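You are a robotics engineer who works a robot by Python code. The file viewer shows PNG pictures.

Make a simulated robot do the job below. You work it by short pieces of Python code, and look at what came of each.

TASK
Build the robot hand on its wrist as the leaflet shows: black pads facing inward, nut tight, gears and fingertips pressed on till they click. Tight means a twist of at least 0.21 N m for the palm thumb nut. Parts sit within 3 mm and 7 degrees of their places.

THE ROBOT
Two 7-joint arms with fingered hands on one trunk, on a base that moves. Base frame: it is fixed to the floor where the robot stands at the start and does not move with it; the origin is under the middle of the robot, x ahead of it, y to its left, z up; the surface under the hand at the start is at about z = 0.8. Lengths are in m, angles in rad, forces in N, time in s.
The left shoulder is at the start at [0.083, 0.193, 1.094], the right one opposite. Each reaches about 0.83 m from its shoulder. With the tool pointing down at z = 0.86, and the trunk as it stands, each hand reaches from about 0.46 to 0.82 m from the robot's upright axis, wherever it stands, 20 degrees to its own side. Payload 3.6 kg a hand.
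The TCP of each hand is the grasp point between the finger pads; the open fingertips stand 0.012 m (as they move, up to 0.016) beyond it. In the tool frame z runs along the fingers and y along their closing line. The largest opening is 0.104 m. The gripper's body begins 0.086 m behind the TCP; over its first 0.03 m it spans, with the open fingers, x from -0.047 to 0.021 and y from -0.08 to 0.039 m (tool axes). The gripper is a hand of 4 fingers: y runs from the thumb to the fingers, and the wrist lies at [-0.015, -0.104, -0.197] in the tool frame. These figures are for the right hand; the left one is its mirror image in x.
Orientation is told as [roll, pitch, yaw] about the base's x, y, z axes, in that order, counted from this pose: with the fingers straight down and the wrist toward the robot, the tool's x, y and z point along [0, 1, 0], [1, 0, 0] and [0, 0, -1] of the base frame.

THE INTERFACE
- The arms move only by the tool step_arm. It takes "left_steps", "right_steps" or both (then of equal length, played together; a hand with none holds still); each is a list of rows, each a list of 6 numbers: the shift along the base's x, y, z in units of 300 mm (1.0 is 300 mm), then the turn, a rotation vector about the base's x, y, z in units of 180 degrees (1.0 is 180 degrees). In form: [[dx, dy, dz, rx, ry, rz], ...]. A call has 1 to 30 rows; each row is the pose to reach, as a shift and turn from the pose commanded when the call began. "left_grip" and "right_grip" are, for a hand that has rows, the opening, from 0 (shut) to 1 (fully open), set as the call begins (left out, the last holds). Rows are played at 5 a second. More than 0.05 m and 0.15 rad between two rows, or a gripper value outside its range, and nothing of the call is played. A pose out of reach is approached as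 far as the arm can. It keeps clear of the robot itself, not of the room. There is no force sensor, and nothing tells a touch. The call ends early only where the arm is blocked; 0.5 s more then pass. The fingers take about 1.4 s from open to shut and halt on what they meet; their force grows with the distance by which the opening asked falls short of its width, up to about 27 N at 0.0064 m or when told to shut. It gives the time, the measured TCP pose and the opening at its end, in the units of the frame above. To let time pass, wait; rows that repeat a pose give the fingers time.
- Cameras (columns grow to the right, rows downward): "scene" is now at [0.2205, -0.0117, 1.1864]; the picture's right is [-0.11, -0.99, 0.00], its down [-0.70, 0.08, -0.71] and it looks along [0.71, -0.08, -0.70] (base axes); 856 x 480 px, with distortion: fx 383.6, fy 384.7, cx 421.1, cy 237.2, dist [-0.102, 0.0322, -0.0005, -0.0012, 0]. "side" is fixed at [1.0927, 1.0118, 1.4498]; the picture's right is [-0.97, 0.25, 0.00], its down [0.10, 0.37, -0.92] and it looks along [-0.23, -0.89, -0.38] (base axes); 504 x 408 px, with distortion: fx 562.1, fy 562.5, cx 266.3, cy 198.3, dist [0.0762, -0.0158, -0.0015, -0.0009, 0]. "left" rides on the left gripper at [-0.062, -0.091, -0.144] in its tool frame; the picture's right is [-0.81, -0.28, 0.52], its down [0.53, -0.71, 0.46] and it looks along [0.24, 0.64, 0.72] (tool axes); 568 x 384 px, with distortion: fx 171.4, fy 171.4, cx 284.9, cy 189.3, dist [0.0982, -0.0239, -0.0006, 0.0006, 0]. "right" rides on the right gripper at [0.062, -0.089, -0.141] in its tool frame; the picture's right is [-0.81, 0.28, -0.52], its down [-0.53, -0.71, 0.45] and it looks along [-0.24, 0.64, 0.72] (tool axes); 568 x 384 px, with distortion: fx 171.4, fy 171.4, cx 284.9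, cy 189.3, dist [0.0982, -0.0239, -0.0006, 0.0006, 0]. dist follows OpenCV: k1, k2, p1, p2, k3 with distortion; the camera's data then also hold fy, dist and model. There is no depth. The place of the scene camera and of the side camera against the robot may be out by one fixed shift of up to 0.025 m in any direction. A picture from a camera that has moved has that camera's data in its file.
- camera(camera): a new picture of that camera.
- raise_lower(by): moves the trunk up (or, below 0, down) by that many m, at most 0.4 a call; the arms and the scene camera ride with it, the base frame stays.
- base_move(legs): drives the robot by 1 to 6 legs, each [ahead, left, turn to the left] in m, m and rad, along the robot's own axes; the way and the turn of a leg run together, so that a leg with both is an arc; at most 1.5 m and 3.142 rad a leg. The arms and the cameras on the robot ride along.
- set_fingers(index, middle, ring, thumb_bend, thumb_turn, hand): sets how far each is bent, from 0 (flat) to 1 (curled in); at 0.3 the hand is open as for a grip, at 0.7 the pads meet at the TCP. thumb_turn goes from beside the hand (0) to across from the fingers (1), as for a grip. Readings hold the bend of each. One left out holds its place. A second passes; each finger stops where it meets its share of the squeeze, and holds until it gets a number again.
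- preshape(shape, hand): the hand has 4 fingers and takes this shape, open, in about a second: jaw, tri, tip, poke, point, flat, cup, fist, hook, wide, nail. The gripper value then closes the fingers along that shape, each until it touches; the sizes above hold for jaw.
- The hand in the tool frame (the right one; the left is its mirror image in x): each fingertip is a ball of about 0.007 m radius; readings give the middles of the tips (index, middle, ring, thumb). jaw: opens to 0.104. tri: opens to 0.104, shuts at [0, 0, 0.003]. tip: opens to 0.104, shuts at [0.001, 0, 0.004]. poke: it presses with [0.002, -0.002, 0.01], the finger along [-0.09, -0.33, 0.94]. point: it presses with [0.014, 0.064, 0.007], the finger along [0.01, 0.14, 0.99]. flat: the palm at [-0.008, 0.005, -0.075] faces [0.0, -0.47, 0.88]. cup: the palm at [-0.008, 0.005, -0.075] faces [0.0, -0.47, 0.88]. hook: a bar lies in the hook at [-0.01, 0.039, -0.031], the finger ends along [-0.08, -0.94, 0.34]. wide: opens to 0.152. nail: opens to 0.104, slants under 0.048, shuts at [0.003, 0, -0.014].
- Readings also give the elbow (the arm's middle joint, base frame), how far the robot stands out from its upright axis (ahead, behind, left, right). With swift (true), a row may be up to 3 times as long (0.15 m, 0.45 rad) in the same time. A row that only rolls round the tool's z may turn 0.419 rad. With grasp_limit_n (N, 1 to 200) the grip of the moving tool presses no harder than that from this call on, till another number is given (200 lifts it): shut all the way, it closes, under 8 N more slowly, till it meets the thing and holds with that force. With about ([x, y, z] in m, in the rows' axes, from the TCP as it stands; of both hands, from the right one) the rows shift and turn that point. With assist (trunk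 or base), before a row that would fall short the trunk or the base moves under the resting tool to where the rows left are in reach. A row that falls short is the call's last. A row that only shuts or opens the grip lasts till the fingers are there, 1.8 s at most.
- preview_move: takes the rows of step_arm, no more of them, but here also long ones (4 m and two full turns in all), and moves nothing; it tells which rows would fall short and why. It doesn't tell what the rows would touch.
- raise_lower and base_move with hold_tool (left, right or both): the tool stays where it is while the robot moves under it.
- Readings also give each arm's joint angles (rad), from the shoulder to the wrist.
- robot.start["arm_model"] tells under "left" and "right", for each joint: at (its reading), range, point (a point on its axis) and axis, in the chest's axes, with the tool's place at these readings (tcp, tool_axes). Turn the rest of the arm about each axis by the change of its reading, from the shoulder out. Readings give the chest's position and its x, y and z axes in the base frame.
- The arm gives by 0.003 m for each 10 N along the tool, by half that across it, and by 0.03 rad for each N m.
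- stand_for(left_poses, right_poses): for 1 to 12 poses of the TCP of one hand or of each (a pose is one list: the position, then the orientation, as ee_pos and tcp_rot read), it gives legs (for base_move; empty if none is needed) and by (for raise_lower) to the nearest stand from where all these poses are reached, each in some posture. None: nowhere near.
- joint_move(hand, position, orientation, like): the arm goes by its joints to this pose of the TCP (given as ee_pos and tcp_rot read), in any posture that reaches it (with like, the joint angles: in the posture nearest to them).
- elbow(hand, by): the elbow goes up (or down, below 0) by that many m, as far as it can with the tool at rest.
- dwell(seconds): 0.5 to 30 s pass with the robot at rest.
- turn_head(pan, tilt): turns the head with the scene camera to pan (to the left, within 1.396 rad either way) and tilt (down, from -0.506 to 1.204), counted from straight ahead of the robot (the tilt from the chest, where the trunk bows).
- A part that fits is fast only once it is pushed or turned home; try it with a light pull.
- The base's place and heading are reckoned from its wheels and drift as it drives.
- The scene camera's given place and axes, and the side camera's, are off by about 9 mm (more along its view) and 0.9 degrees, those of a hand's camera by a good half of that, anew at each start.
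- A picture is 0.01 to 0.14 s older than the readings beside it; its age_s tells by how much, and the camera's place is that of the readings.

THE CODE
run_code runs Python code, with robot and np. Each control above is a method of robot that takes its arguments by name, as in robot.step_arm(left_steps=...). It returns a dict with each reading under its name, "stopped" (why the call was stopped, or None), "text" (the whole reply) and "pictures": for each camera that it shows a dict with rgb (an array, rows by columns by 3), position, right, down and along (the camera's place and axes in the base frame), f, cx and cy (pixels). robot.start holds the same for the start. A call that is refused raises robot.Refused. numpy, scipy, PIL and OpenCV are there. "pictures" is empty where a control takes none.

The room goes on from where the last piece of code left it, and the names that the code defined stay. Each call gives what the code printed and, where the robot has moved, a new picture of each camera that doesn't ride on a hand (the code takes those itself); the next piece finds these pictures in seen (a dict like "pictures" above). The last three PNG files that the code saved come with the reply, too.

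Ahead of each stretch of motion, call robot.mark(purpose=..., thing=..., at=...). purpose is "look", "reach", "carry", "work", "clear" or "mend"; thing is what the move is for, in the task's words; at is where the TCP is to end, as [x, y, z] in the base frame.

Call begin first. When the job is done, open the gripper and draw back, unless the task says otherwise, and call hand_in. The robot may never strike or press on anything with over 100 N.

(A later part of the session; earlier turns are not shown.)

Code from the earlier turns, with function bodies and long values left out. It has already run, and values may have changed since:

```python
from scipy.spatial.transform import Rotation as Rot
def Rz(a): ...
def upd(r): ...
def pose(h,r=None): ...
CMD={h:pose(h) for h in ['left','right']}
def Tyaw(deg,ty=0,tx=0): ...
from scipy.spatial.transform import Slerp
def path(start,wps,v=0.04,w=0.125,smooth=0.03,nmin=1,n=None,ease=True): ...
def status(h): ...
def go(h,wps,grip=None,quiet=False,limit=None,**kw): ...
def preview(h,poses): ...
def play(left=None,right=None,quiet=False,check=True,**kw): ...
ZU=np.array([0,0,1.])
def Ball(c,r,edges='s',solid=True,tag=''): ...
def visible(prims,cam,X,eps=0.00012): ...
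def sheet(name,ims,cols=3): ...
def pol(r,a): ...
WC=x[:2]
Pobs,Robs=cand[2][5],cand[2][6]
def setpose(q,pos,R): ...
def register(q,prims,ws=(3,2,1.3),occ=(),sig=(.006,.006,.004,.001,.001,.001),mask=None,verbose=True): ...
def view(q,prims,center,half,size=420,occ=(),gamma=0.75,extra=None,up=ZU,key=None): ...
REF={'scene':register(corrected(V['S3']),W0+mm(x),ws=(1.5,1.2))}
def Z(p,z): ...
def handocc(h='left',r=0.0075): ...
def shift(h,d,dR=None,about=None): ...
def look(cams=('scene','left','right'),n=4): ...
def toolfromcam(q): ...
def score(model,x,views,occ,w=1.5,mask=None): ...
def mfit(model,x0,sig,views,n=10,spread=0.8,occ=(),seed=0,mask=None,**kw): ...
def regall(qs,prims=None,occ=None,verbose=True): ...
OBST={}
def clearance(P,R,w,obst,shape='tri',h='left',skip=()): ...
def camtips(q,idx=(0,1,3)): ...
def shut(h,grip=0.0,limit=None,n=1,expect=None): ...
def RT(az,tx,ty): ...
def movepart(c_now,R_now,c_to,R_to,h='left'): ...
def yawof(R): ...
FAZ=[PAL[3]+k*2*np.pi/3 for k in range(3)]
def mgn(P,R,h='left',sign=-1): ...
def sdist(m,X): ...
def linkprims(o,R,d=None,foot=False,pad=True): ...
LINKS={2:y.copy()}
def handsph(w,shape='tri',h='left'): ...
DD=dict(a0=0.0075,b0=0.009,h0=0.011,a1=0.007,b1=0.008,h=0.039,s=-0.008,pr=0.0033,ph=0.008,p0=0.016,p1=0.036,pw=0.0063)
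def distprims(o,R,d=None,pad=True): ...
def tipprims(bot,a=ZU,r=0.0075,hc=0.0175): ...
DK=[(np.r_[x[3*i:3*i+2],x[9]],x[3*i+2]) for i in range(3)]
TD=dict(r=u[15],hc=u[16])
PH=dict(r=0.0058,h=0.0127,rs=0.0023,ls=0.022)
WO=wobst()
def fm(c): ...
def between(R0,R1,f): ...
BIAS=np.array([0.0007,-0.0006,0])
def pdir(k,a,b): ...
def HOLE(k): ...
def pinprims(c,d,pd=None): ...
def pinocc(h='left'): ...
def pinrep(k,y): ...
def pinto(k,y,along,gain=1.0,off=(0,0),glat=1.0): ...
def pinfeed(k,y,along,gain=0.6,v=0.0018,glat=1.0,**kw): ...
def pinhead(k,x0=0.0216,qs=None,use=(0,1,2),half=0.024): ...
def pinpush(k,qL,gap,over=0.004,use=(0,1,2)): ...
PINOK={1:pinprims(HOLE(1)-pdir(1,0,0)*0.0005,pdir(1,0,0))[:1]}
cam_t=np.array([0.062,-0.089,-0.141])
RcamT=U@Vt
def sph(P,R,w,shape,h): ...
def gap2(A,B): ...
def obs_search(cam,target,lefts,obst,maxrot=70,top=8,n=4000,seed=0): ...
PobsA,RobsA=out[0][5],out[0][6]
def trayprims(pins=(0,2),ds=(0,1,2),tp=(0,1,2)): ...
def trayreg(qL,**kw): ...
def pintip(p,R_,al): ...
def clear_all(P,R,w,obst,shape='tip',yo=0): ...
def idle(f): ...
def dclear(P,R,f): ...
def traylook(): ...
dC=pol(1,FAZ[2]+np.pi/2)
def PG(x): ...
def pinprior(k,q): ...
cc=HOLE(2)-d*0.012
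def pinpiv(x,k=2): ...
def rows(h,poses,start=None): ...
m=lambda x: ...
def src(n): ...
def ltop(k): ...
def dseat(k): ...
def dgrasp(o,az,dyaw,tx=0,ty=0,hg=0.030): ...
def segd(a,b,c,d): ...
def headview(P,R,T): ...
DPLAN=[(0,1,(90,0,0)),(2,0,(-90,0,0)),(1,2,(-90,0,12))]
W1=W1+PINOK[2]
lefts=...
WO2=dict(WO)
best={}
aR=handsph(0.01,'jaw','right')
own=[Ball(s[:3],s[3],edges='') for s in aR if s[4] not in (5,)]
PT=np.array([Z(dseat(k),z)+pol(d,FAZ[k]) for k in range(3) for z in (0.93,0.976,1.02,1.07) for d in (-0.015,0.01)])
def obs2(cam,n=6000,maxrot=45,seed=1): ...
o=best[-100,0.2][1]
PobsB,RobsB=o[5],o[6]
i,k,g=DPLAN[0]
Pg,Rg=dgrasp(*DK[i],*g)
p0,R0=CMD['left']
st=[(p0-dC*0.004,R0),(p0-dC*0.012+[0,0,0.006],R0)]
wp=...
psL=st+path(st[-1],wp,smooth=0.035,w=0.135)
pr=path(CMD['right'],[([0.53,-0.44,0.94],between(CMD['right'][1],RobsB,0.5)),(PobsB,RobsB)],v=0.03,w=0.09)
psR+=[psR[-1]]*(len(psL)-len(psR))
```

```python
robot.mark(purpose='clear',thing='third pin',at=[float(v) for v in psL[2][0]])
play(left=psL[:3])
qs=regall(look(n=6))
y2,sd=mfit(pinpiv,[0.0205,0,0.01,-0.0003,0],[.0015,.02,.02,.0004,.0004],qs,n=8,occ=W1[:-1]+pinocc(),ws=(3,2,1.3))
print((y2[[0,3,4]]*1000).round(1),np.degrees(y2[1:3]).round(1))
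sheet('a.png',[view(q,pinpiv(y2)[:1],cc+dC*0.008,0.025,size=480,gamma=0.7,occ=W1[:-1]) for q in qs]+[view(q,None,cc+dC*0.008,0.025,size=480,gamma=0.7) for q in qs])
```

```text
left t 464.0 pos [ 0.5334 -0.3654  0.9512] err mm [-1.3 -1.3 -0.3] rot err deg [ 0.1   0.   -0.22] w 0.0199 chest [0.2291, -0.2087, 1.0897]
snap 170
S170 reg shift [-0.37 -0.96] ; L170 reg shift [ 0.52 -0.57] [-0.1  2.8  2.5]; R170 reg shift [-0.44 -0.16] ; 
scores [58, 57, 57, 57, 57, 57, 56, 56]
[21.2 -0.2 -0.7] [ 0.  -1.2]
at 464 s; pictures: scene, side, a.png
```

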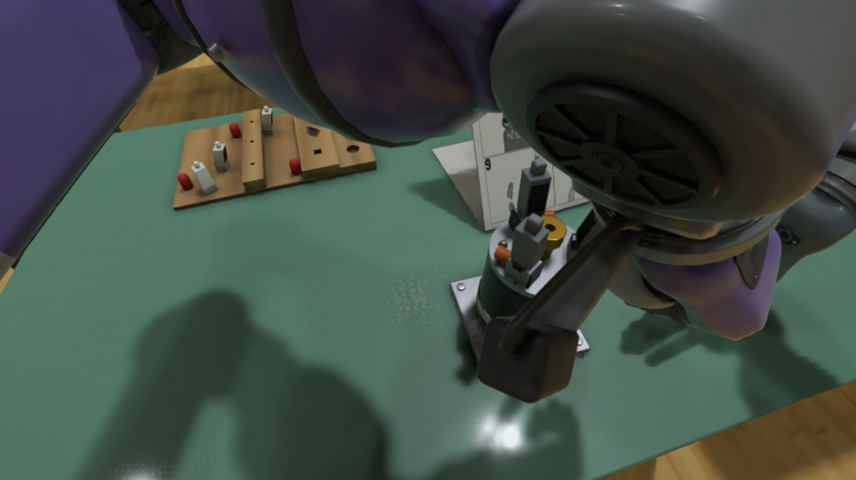

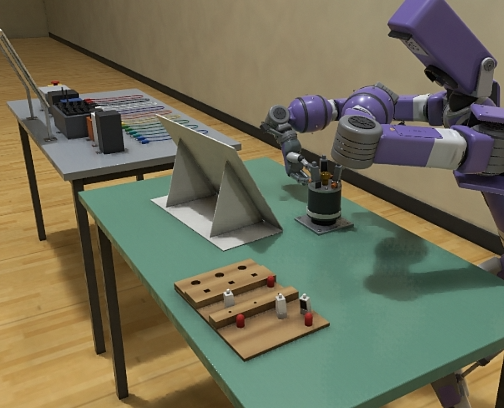

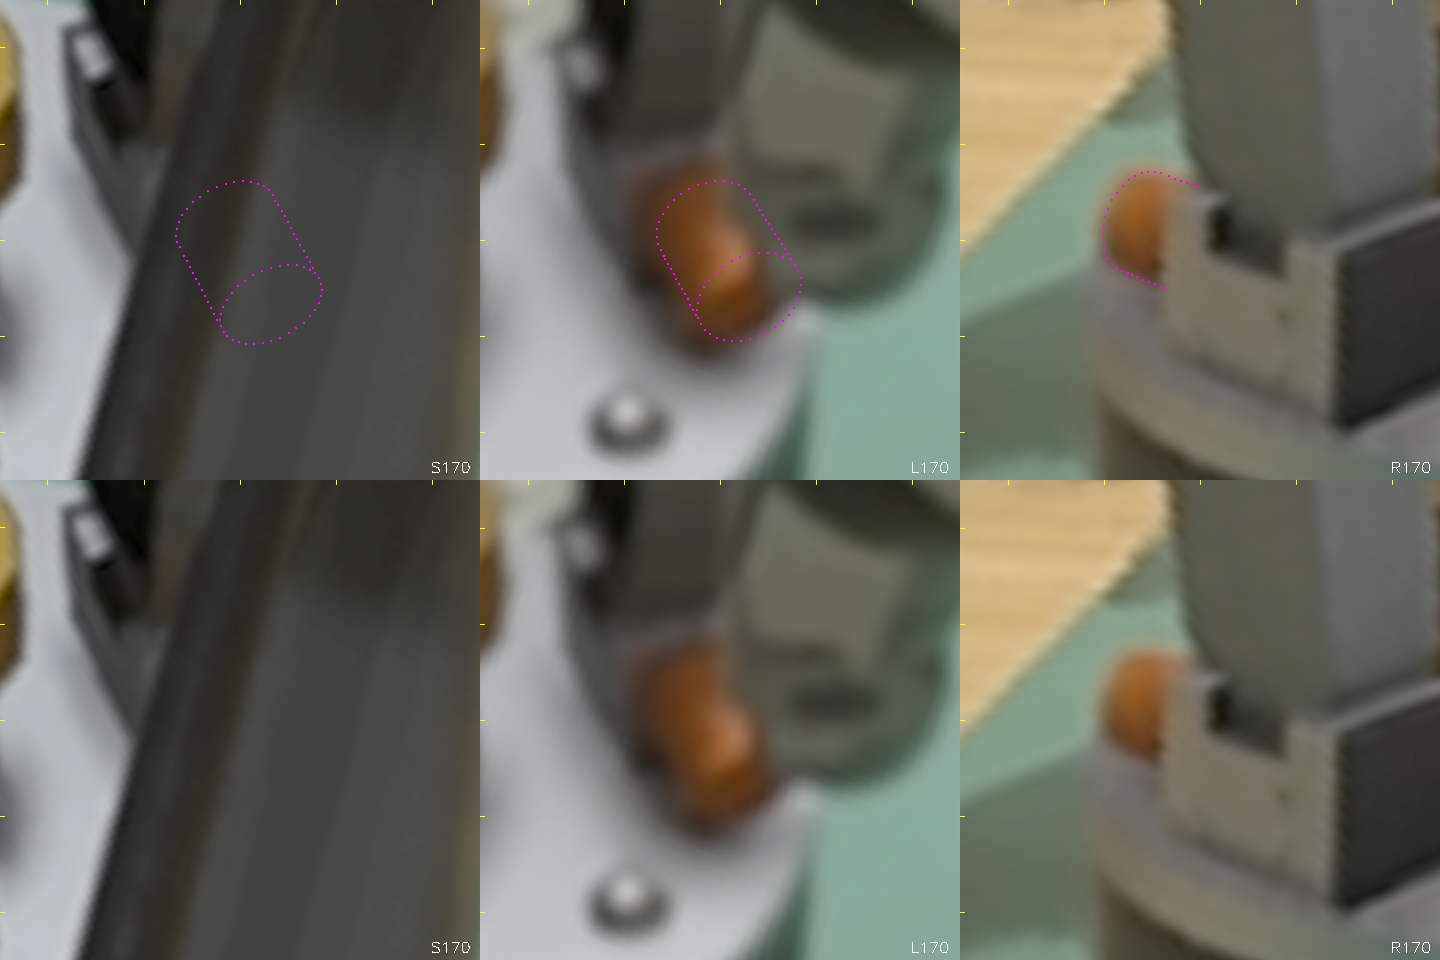

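```python
robot.mark(purpose='reach',thing='white upper link',at=[float(v) for v in Pg])
play(left=psL[3:],right=psR[3:])
upd(robot.preshape(shape='tri',hand='left'));status('left')
REFold2=REF.pop('right')
qs=look(n=6)
qR=qs[2]
best_=None;rng=np.random.default_rng(0)
for t in range(6):
    q0=setpose(qR,qR['position']+(t>0)*rng.normal(size=3)*0.002,qR['R'])
    q=register(q0,W1,ws=(5,3.5,2.5,1.5,1.2),sig=(.004,.004,.004,.003,.003,.003),verbose=False);s=score(lambda x:W1,0,[q],[])
    print(round(s),((q['position']-qR['position'])*1000).round(1))
    if best_ is None or s>best_[0]: best_=(s,q)
qR2=best_[1]
qS=regall([qs[0]],occ=[])[0]
sheet('a.png',[view(qR2,W1,np.r_[WC,0.975],0.085,size=720,gamma=0.7),view(qS,W1,np.r_[WC,0.96],0.075,size=720,gamma=0.7)],2)
```

```text
left t 467.9 pos [0.7859 0.0962 0.8874] err mm [ 0.3  1.7 -1.5] rot err deg [-0.04  0.12 -0.09] w 0.0199 chest [0.2294, -0.2082, 1.0911]
right t 467.9 pos [ 0.4708 -0.3922  0.983 ] err mm [ 0.9 -0.7  0.2] rot err deg [-0.23  0.28 -0.12] w 0.0099 chest [0.2294, -0.2082, 1.0911]
left t 468.8 pos [0.7858 0.096  0.8878] err mm [ 0.2  1.5 -1.1] rot err deg [ 0.04  0.04 -0.09] w 0.0965 chest [0.2294, -0.2083, 1.0911]
snap 171
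691 [-2.5 -1.4  3.6]
691 [-2.5 -1.4  3.6]
691 [-2.4 -1.4  3.6]
691 [-2.5 -1.4  3.6]
531 [-1.6  3.8  3.5]
691 [-2.5 -1.4  3.6]
S171 reg shift [ 0.06 -1.61] ;
at 469 s; pictures: scene, side, a.png
```

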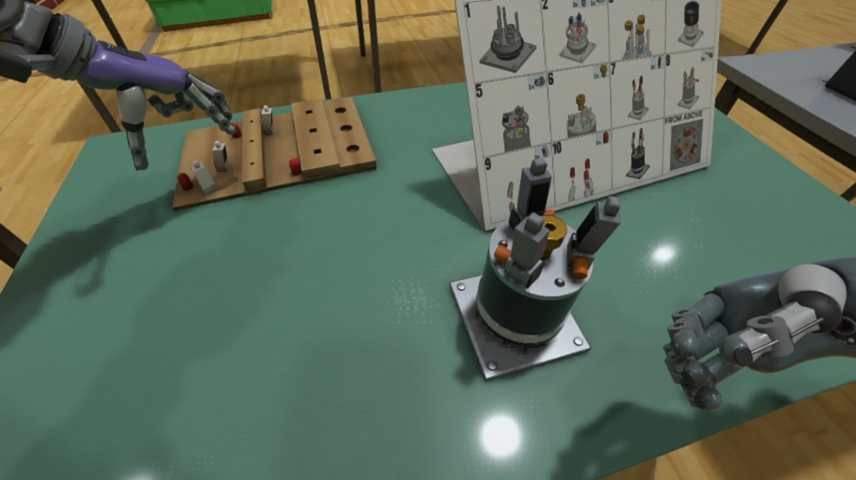

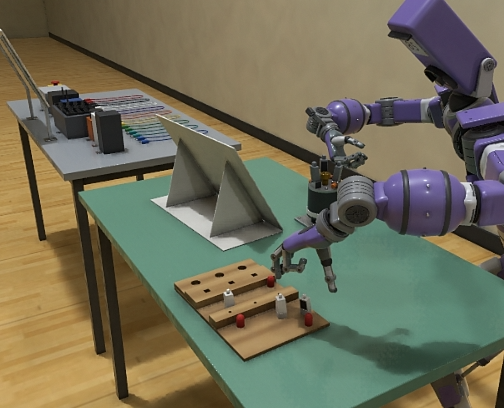

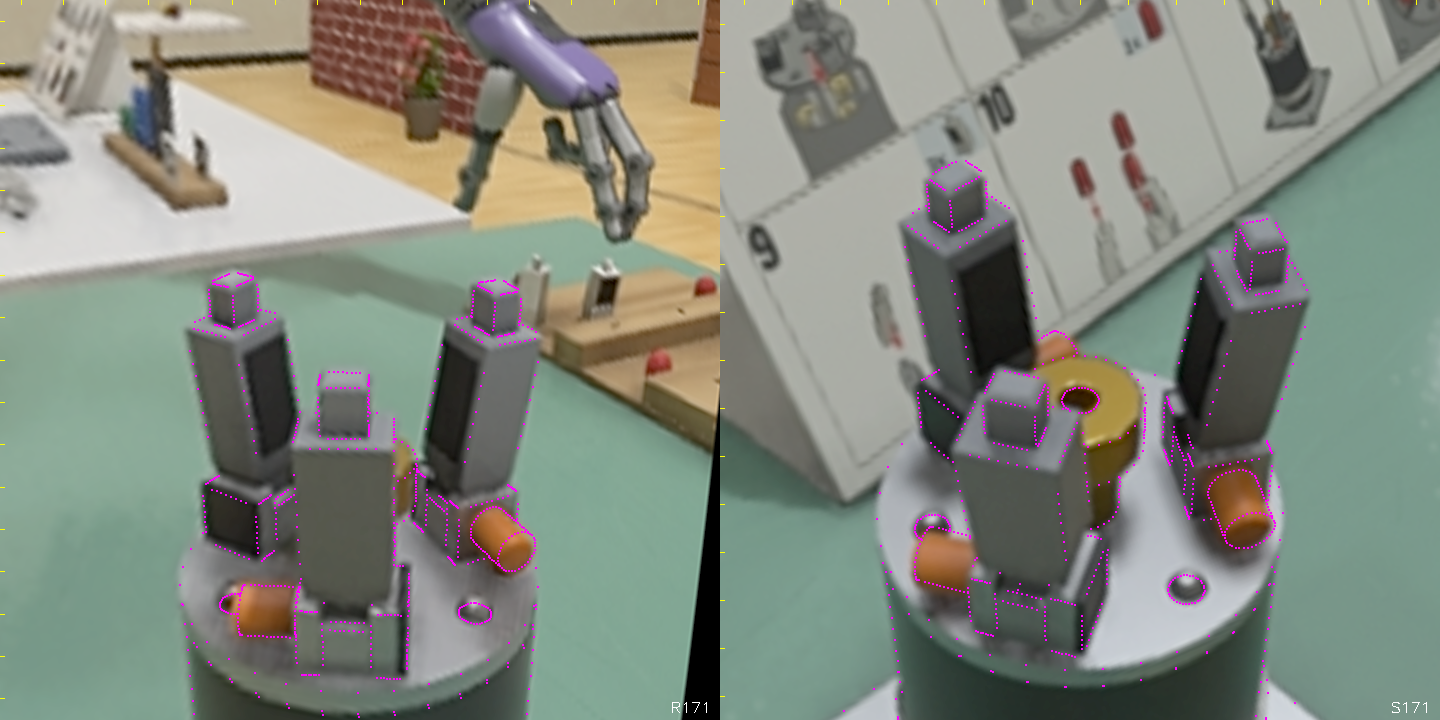

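```python
REF['right']=qR2;print(REF.keys())
W0=[m for m in W1 if m.get('tag') not in ('body','tenon','neck','pad','head')];print(len(W1),len(W0),set(m.get('tag') for m in W1))
LKm_=lambda x:linkprims(x[:3],RT(*x[3:]))
for k in range(3):
    oc=W0+sum([LKm_(LINKS[j]) for j in range(3) if j!=k],[])+sum(PINOK.values(),[])
    y_,sd=mfit(LKm_,LINKS[k],(.0005,.0005,.0005,.02,.015,.015),[qS,qR2],n=5,occ=oc,ws=(2,1.5,1.0))
    old=ltop(k);LINKS[k]=y_;print(k,'top',ltop(k),((ltop(k)-old)*1000).round(1),'az-FAZ',np.degrees(y_[3]-FAZ[k]).round(1),np.degrees(y_[4:]).round(1),(sd[:3]*1000).round(2))
for k in range(3):
    d=pdir(k,0,0);m=lambda x:pinprims(HOLE(k)+d*(x[0]-PH['ls'])+Rz(FAZ[k])@[x[1],0,x[2]],d)[:1]
    oc=W0+sum([LKm_(LINKS[j]) for j in range(3)],[])
    y_,sd=mfit(m,[0.021,0,0],[.0015,.0005,.0005],[qS,qR2],n=5,occ=oc,ws=(2,1.5,1.0));print('pin',k,'gap',round((PH['ls']-y_[0])*1000,1),(y_[1:]*1000).round(1),(sd*1000).round(2))
    PINOK[k]=m(y_)
qL=trayreg(qs[1],pins=())
DKm=lambda x:distprims(x[:3],RT(*x[3:]))
y,sd=mfit(DKm,np.r_[DK[0][0],DK[0][1],0,0],(.002,.002,.0004,.03,.004,.004),[qL],n=6,occ=handocc(),ws=(2.5,1.8,1.2));print(y,np.degrees(y[3]))
sheet('a.png',[view(qL,trayprims(pins=())+camtips(qL),DK[0][0]+[0.02,0,0.03],0.09,size=720,gamma=0.7),view(qL,DKm(y),DK[0][0]+[0,0,0.025],0.04,size=720,gamma=0.9)],2)
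```

```text
dict_keys(['scene', 'right'])
38 22 {'', 'head', 'disc', 'wall0', 'cheek2', 'cheek1', 'wall1', 'stem', 'body', 'plate', 'neck', 'pad', 'shell', 'hole', 'wall2', 'tenon', 'cheek0'}
scores [178, 177, 177, 177, 175]
0 top [ 0.6309 -0.3182  0.9759] [-0.   0.4 -0.4] az-FAZ 1.1 [-0. -0.] [0.2  0.17 0.07]
scores [178, 178, 178, 177, 177]
1 top [ 0.5667 -0.3035  0.9766] [-0.  -0.3 -0. ] az-FAZ 0.5 [0.8 0.1] [0.23 0.19 0.1 ]
scores [148, 148, 147, 147, 144]
2 top [ 0.5857 -0.366   0.977 ] [0.3 0.1 0.8] az-FAZ 1.5 [-0.4  0.9] [0.18 0.22 0.1 ]
scores [53, 52, 52, 47, 47]
pin 0 gap 0.7 [-0.7 -0.3] [0.14 0.14 0.15]
scores [33, 33, 33, 22, 21]
pin 1 gap 0.9 [ 0.9 -0.5] [0.2  0.31 0.4 ]
scores [91, 90, 90, 86, 60]
pin 2 gap 0.7 [-0.1  0.1] [0.11 0.08 0.12]
tray reg 352 [-0.3 -0.2 -0.8] tool shift [-0.5 -0.2 -0.9]
scores [125, 125, 125, 125, 125, 124]
[ 0.7819  0.091   0.8075 -2.3513  0.0007  0.0011] -134.71770639613084
at 469 s; pictures: a.png
```

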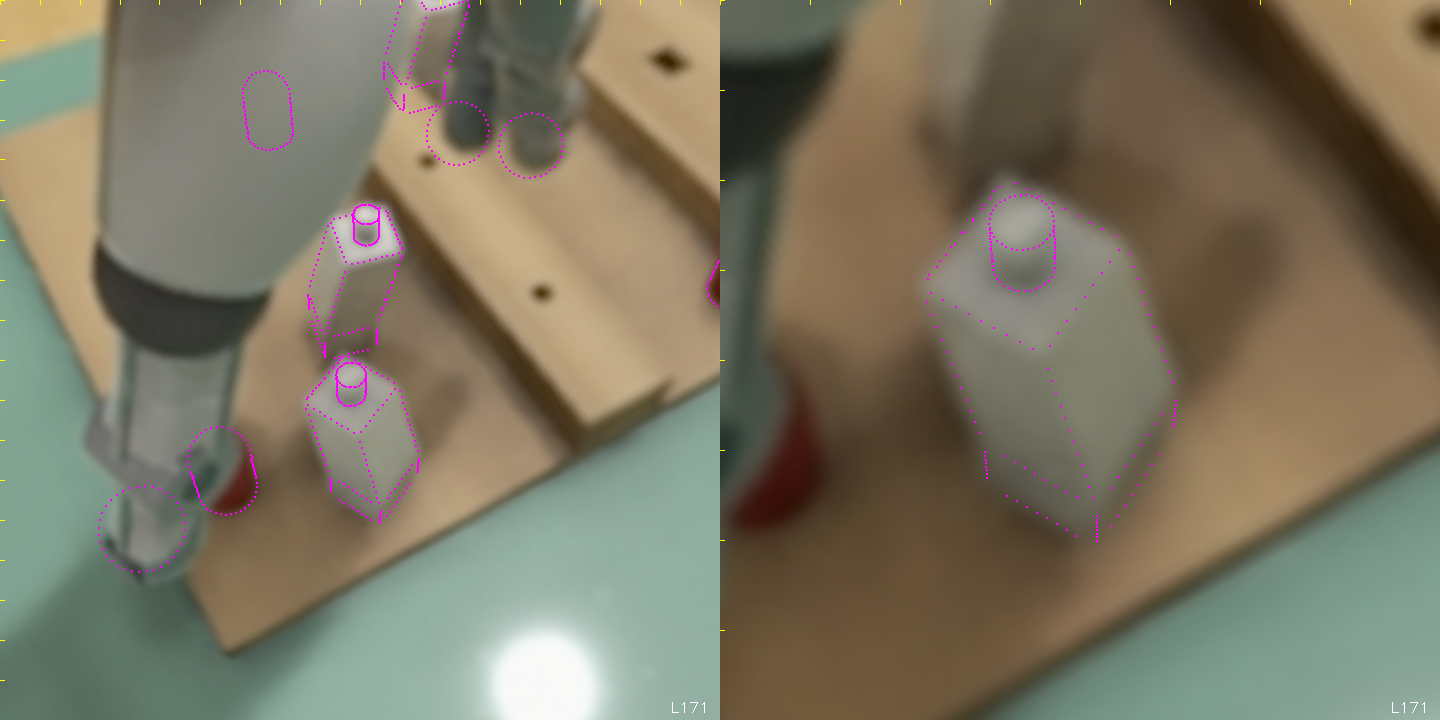

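```python
W1=W0+sum([LKm_(LINKS[j]) for j in range(3)],[])+sum(PINOK.values(),[])
DLEFT=[0,1,2];TLEFT=[0,1,2]
def dtray(i,g,show=True):
    qL=look(('left',),n=5)[0];qL=trayreg(qL,pins=(),ds=DLEFT,tp=TLEFT)
    y,sd=mfit(DKm,np.r_[DK[i][0],DK[i][1],0,0],(.0015,.0015,.0004,.02,.004,.004),[qL],n=5,occ=handocc(),ws=(2.5,1.8,1.2))
    Pc,Rc=toolfromcam(qL);Pg,Rg=dgrasp(y[:3],y[3],*g);p,R=CMD['left']
    t=Rc.T@(Pg-Pc)+BIAS
    print('link',y[:3],np.degrees(y[3:]).round(1),'goal in tool mm',(t*1000).round(1),'by readings',(R.T@(Pg-pose('left')[0])*1000).round(1),'rot',np.degrees(Rot.from_matrix(Rg@Rc.T).as_rotvec()).round(1))
    if show: sheet('a.png',[view(qL,DKm(y)+camtips(qL),y[:3]+[0,0,0.03],0.04,size=600,gamma=0.8,occ=handocc())],2)
    return R@t,Rg@Rc.T
i,k,g=DPLAN[0]
d,dR=dtray(i,g,False)
ob={kk:v for kk,v in OBST.items() if kk!='d1'}
ps=[shift('left',[d[0]*a,d[1]*a,d[2]*b],between(np.eye(3),dR,a)) for a,b in ((0.3,0.08),(0.7,0.25),(1,0.45),(1,0.65),(1,0.85),(1,1))]
for n,(P,R) in enumerate(ps):
    w=max(0.029,0.0965-0.07*0.2*(n+1));print(P,round(w,3),fm(clearance(P,R,w,ob)),fm(clearance(P,R,w,{'d1':OBST['d1']})))
```

```text
snap 172
tray reg 355 [-0.3 -0.2 -0.7] tool shift [-0.5 -0.2 -0.8]
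scores [129, 129, 129, 128, 128]
link [0.7819 0.091  0.8075] [-135.2   -0.     0. ] goal in tool mm [ 0.1  0.  46.7] by readings [-1.2  0.8 46.8] rot [-0.1  0.   0.4]
[0.7857 0.0945 0.8852] 0.083 21.7d221 45.4d111
[0.7857 0.0945 0.8773] 0.069 13.8d221 35.2d111
[0.7857 0.0946 0.8679] 0.054  9.3d221 24.1d111
[0.7857 0.0946 0.8586] 0.04  7.8d221 13.5d111
[0.7857 0.0946 0.8492] 0.029  9.1d221  6.3d111
[0.7857 0.0946 0.8422] 0.029  6.7d221  6.3d113
at 469 s; pictures: none, as the robot has not moved
```

```python
play(left=ps,left_grip=0.28)
d,dR=dtray(i,g)
```

```text
left t 470.6 pos [0.7846 0.0953 0.8413] err mm [-1.1  0.7 -0.9] rot err deg [-0.   -0.12 -0.  ] w 0.0301 chest [0.2293, -0.2082, 1.0911]
snap 173
tray reg 170 [ 0.5 -0.5  0.4] tool shift [ 0.5 -0.4  0.4]
scores [96, 95, 95, 95, 95]
link [0.7821 0.091  0.8072] [-136.3   -0.1   -0. ] goal in tool mm [0.7 0.5 0.9] by readings [0.2 1.4 0.6] rot [ 0.   0.  -1.4]
at 471 s; pictures: scene, side, a.png
```

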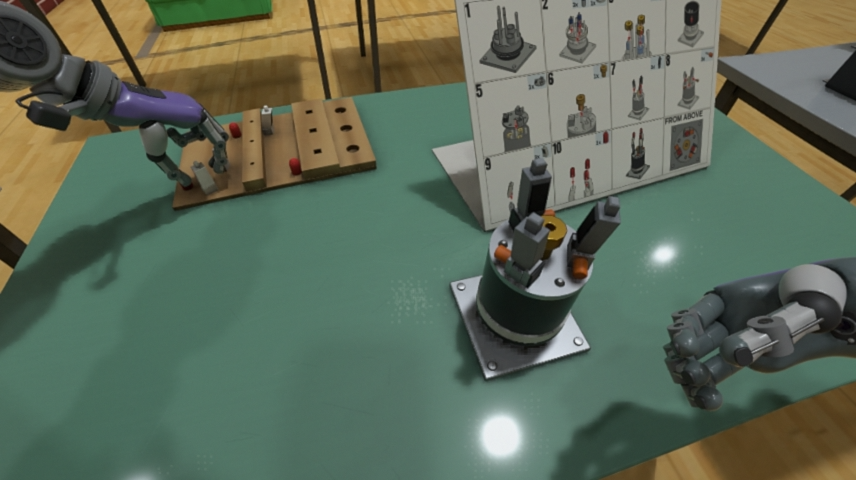

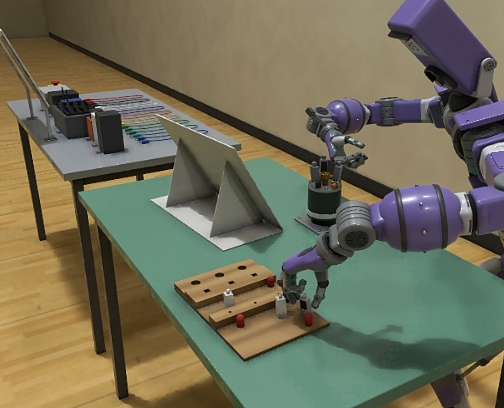

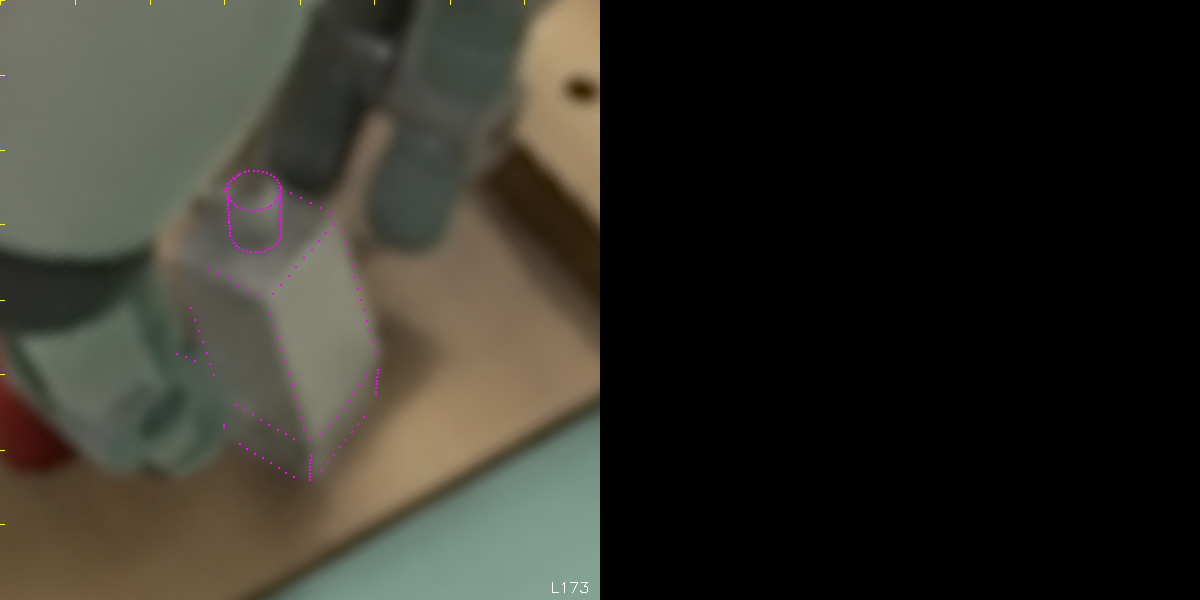

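```python
shut('left',0.0,10,expect=0.02)
def dinhand(x0,sig=(.0012,.0012,.0008,.04,.03,.03)):
    qL=look(('left',),n=5)[0]
    y,sd=mfit(DKm,x0,sig,[qL],n=6,occ=handocc(),ws=(2.5,1.8,1.2))
    Pc,Rc=toolfromcam(qL);print('link',y[:3],np.degrees(y[3:]).round(1),'in tool',((Rc.T@(y[:3]-Pc))*1000).round(1))
    sheet('a.png',[view(qL,DKm(y),y[:3]+[0,0,0.03],0.04,size=600,gamma=0.8,occ=handocc())],2)
    return y,(Rc.T@(y[:3]-Pc)+BIAS,Rc.T@RT(*y[3:]))
y,DH=dinhand(np.r_[DK[i][0],DK[i][1],0,0])
```

```text
left t 471.9 pos [0.7846 0.0951 0.8414] err mm [-1.1  0.5 -0.8] rot err deg [-0.   -0.12 -0.  ] w 0.0136 chest [0.2294, -0.2082, 1.0911]
[[-0.0093, 0.0131, 0.004], [0.0078, 0.0132, 0.0044], [0.025, -0.0065, -0.0571], [0.0004, -0.0143, 0.0031]]
snap 174
scores [81, 81, 81, 80, 80, 80]
link [0.7814 0.092  0.807 ] [-136.5    0.3   -0.9] in tool [-4.5  0.3 34.3]
at 472 s; pictures: scene, side, a.png
```

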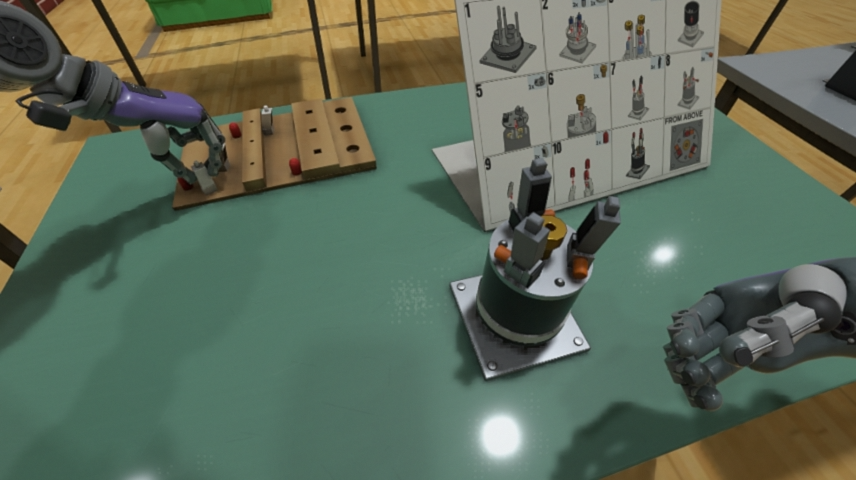

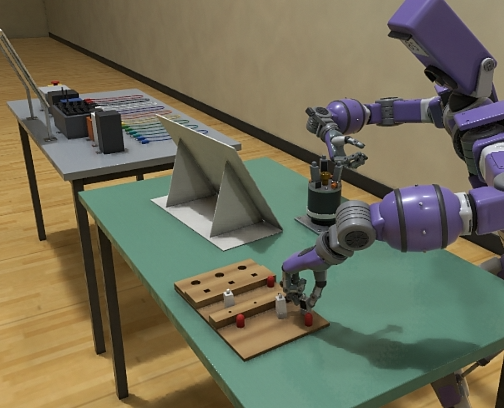

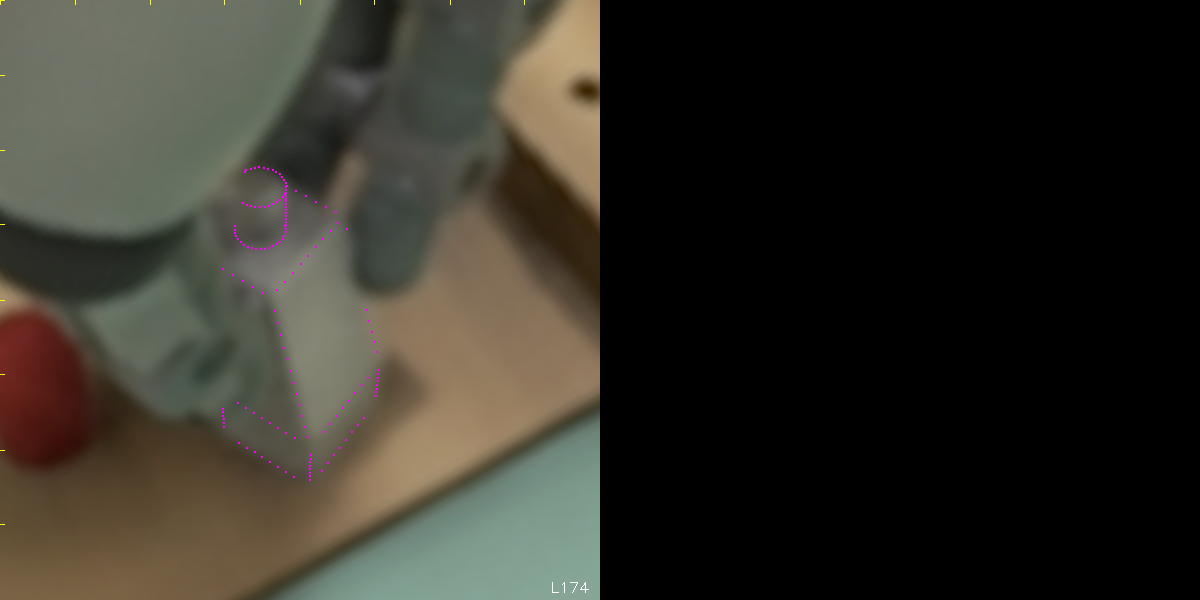

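```python
def dtarget(k,h):
    x=LINKS[k];R=RT(*x[3:]);return ltop(k)+R[:,2]*h,R
def dcarry(k,DH,hover=0.018,mids=([0.735,-0.05,0.985],[0.63,-0.225,1.055]),turn=None):
    p0,R0=CMD['left'];o,Rp=dtarget(k,hover);R2=Rp@DH[1].T;P2=o-R2@DH[0]
    y0=yawof(R0);y1=yawof(R2)
    if y1>100: y1-=360
    sl=Slerp([0,1],Rot.from_matrix([Rz(np.radians(-y0))@R0,Rz(np.radians(-y1))@R2]))
    mid=lambda f:Rz(np.radians(y0+(y1-y0)*f))@sl(f).as_matrix()
    ps=[(p0+[0,0,z],R0) for z in (0.005,0.016,0.035)]
    ps+=path(ps[-1],[(p0+[0,0,0.075],mid(0.04)),(mids[0],mid(0.35)),(mids[1],mid(0.8)),(P2+[0,0,0.028],R2),(P2,R2)],smooth=0.03,w=0.135)
    obs={**WO,**{kk:v for kk,v in OBST.items() if kk!='d%d'%(i+1)}}
    cl=[]
    for P,R in ps[2:-2]:
        c=P+R@DH[0];cl.append(min(min(sdist(m,np.array([c+[0,0,0.01]]))[0] for m in ms) for ms in obs.values())-0.015)
    print(len(ps),'hand',fm(min(clearance(P,R,0.014,obs) for P,R in ps[2:])),'part',round(min(cl)*1000,1),'margin',[mgn(P,R) for P,R in ps[::3]])
    robot.mark(purpose='carry',thing='white upper link onto its lower link',at=list(map(float,P2-[0,0,hover])))
    return ps
def dfit(k,x0,sig=(.0015,.0015,.0015,.02,.02,.02),n=8,qs=None,use=(0,1,2),half=0.04):
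    if qs is None: qs=regall(look(n=6),occ=handocc()+DKm(x0))
    y,sd=mfit(DKm,x0,sig,[qs[j] for j in use],n=n,occ=handocc()+W1,ws=(2.5,1.8,1.2))
    o,R=dtarget(k,0);Rk=Rz(FAZ[k]);t=Rk.T@(y[:3]-o)
    print('bottom from seat (rad,tan,up) mm',(t*1000).round(1),'rot (rad,tan,up) deg',np.degrees(Rk.T@Rot.from_matrix(RT(*y[3:])@R.T).as_rotvec()).round(1),'sd',(sd[:3]*1000).round(2),np.degrees(sd[3:]).round(1))
    cc=y[:3]+[0,0,0.012];sheet('a.png',[view(q,DKm(y)+[m for m in LKm_(LINKS[k])],cc,half,size=480,gamma=0.8,occ=handocc()+W1) for q in qs]+[view(q,None,cc,half,size=480,gamma=0.8) for q in qs])
    return y,qs
ps=dcarry(k,DH)
play(left=ps)
o,Rp=dtarget(k,0.018)
y,qs=dfit(k,np.r_[o,LINKS[k][3:]])
```

```text
18 hand 25.7d221 part 24.7 margin [0.89, 0.86, 0.79, 0.64, 0.56, 0.54]
left t 475.9 pos [ 0.5711 -0.3065  1.0289] err mm [ 0.5 -0.5  0.1] rot err deg [-0.36 -0.05  0.06] w 0.012 chest [0.2293, -0.2077, 1.0935]
snap 175
S175 reg shift [-0.17 -0.63] ; L175 reg shift [ 0.61 -0.96] [2.1 0.  0.5]; R175 reg shift [0.03 0.69] ; 
scores [287, 286, 285, 275, 235, 211, 167, 125]
bottom from seat (rad,tan,up) mm [-2.8 -1.5 19.1] rot (rad,tan,up) deg [-0.5  2.9  0.5] sd [0.1  0.09 0.05] [0.4 0.2 0.2]
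at 476 s; pictures: scene, side, a.png
```

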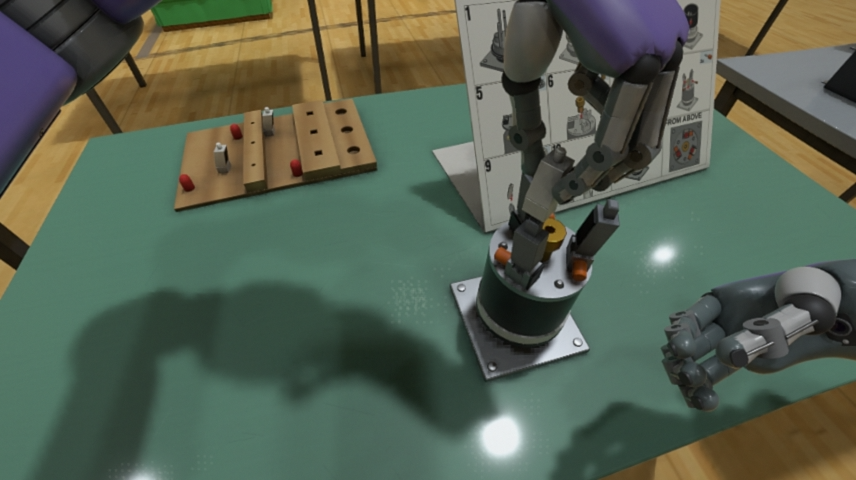

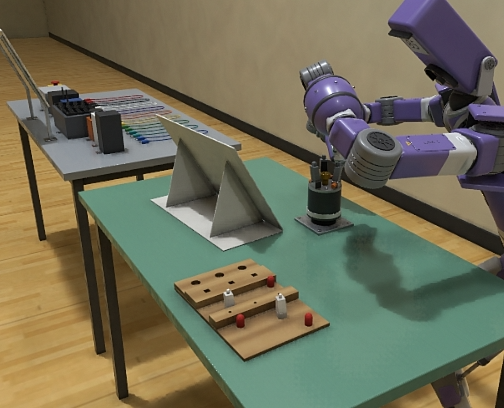

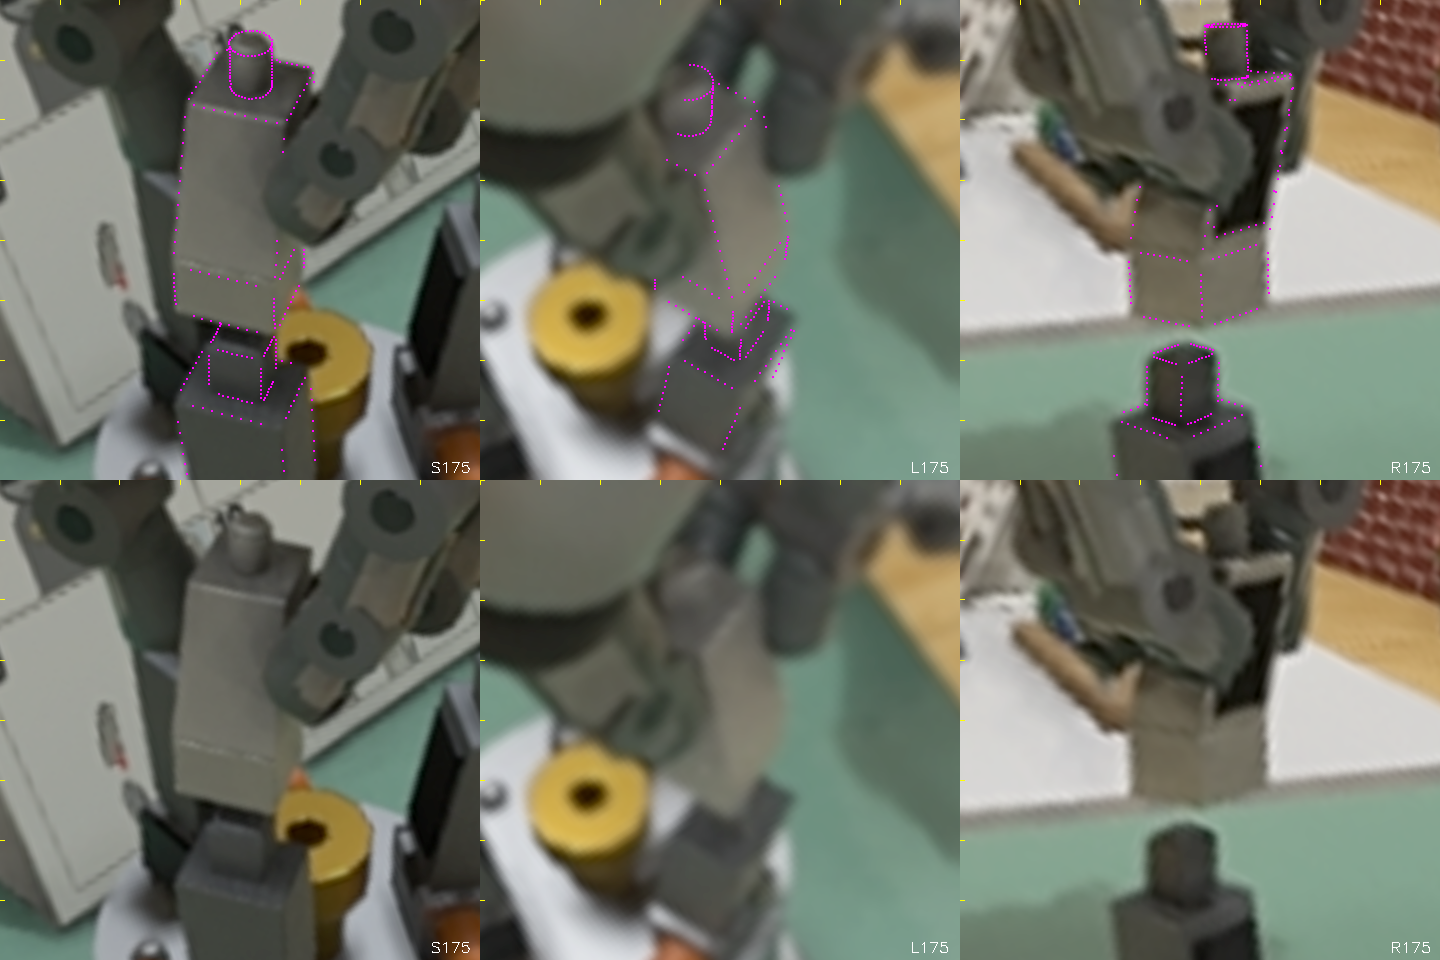

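```python
def dto(k,y,h,gain=1.0,glat=1.0):
    o,R=dtarget(k,h);Ry_=RT(*y[3:]);Rn=between(Ry_,R,gain);o=np.r_[y[:2]+(o[:2]-y[:2])*glat,o[2]]
    x=np.r_[o,y[3:]+gain*((LINKS[k][3:]-y[3:]+np.pi)%(2*np.pi)-np.pi)]
    return movepart(y[:3],Ry_,o,Rn),x
tg,x=dto(k,y,0.0135)
go('left',[tg],v=0.003,w=0.02)
y,qs=dfit(k,x,sig=(.001,.001,.001,.012,.012,.012))
```

```text
left t 476.9 pos [ 0.5681 -0.3086  1.0236] err mm [-1.1 -2.5  0.5] rot err deg [-0.23  0.07  0.14] w 0.012 chest [0.2291, -0.2079, 1.0935]
snap 176
S176 reg shift [-0.1  -0.63] ; L176 reg shift [ 0.98 -1.04] [2.3 0.3 1. ]; R176 reg shift [-0.04  0.65] ; 
scores [288, 288, 287, 287, 286, 284, 282, 209]
bottom from seat (rad,tan,up) mm [ 0.9  0.7 14.1] rot (rad,tan,up) deg [ 0.1 -0.  -0.3] sd [0.1  0.09 0.05] [0.4 0.2 0.2]
at 477 s; pictures: scene, side, a.png
```

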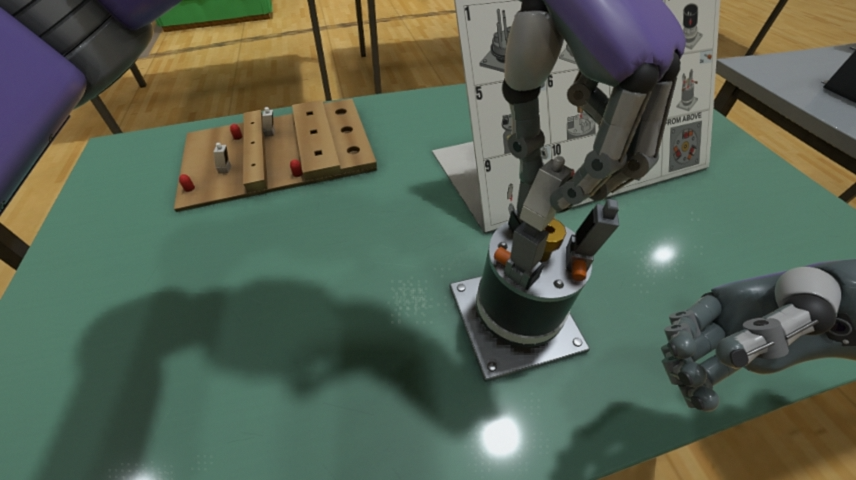

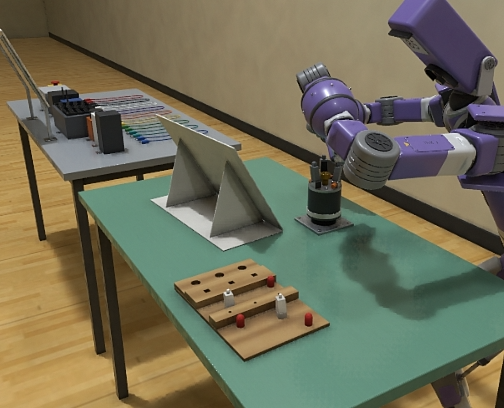

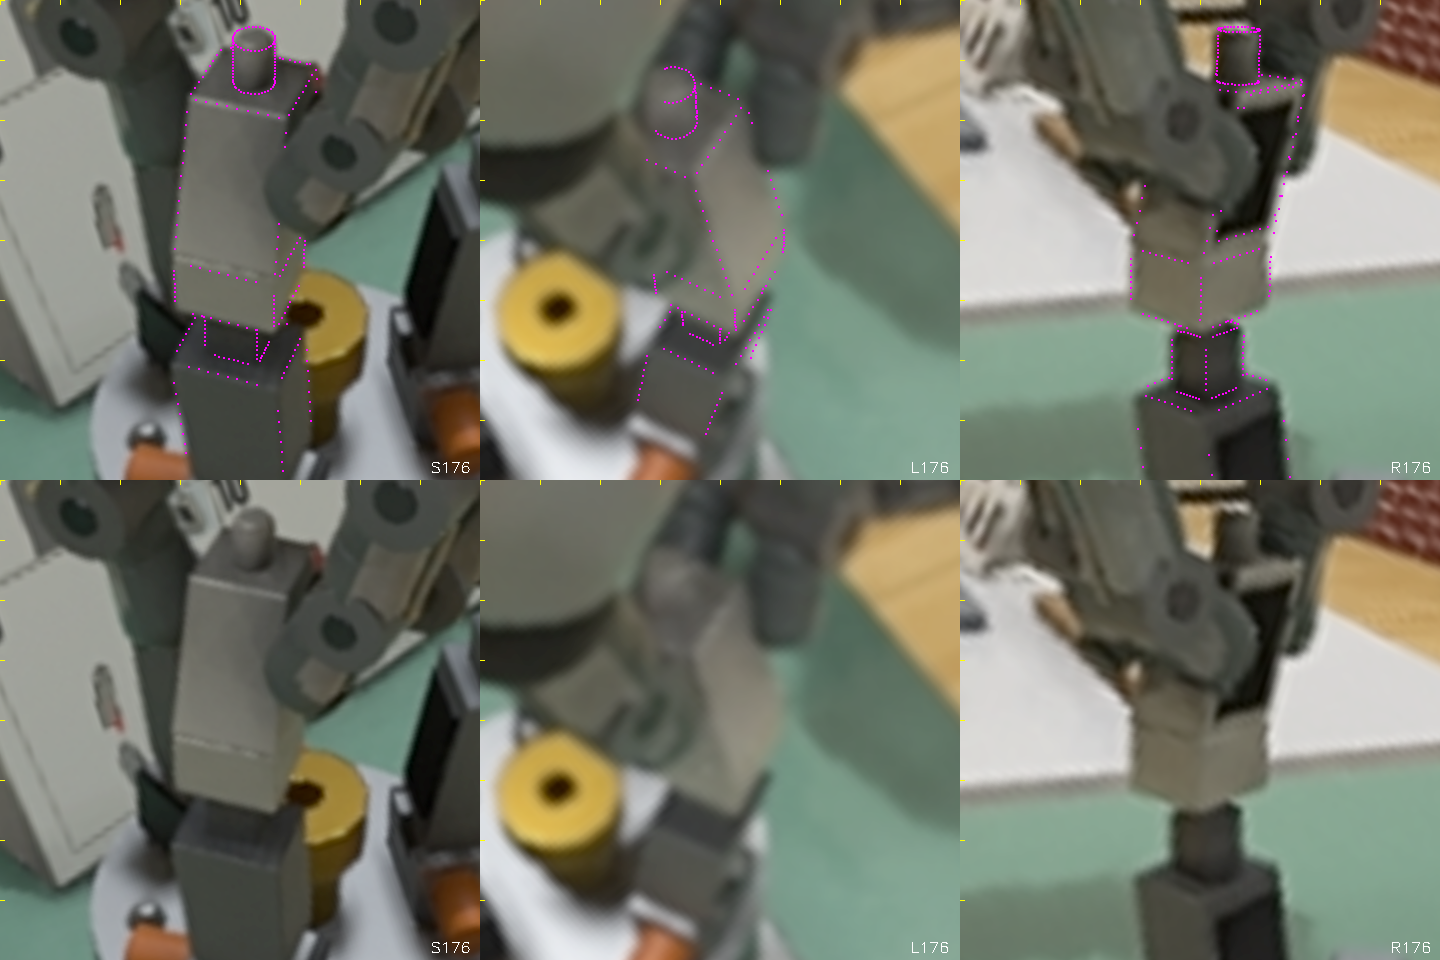

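```python
def ddown(k,y,h,glat=0.8,v=0.002,**kw):
    o,R=dtarget(k,h);d=o-y[:3];d[:2]*=glat
    play(left=path(CMD['left'],[shift('left',[d[0],d[1],-0.0008]),shift('left',d)],v=v,ease=False,smooth=0.001))
    x=y.copy();x[:3]+=d;return dfit(k,x,sig=(.001,.001,.0015,.015,.015,.015),**kw)
y,qs=ddown(k,y,0.0075)
```

```text
left t 478.0 pos [ 0.5687 -0.306   1.0171] err mm [-1.5  0.2  0.7] rot err deg [-0.19  0.12  0.14] w 0.0115 chest [0.2291, -0.2079, 1.0935]
snap 177
S177 reg shift [-0.1  -0.61] ; L177 reg shift [ 0.56 -0.4 ] [ 1.6 -0.4  0.1]; R177 reg shift [0.05 0.59] ; 
scores [284, 284, 282, 282, 282, 281, 281, 196]
bottom from seat (rad,tan,up) mm [1.1 0.8 8.1] rot (rad,tan,up) deg [-0.2 -0.8 -0.8] sd [0.1  0.09 0.06] [0.4 0.2 0.2]
at 478 s; pictures: scene, side, a.png
```

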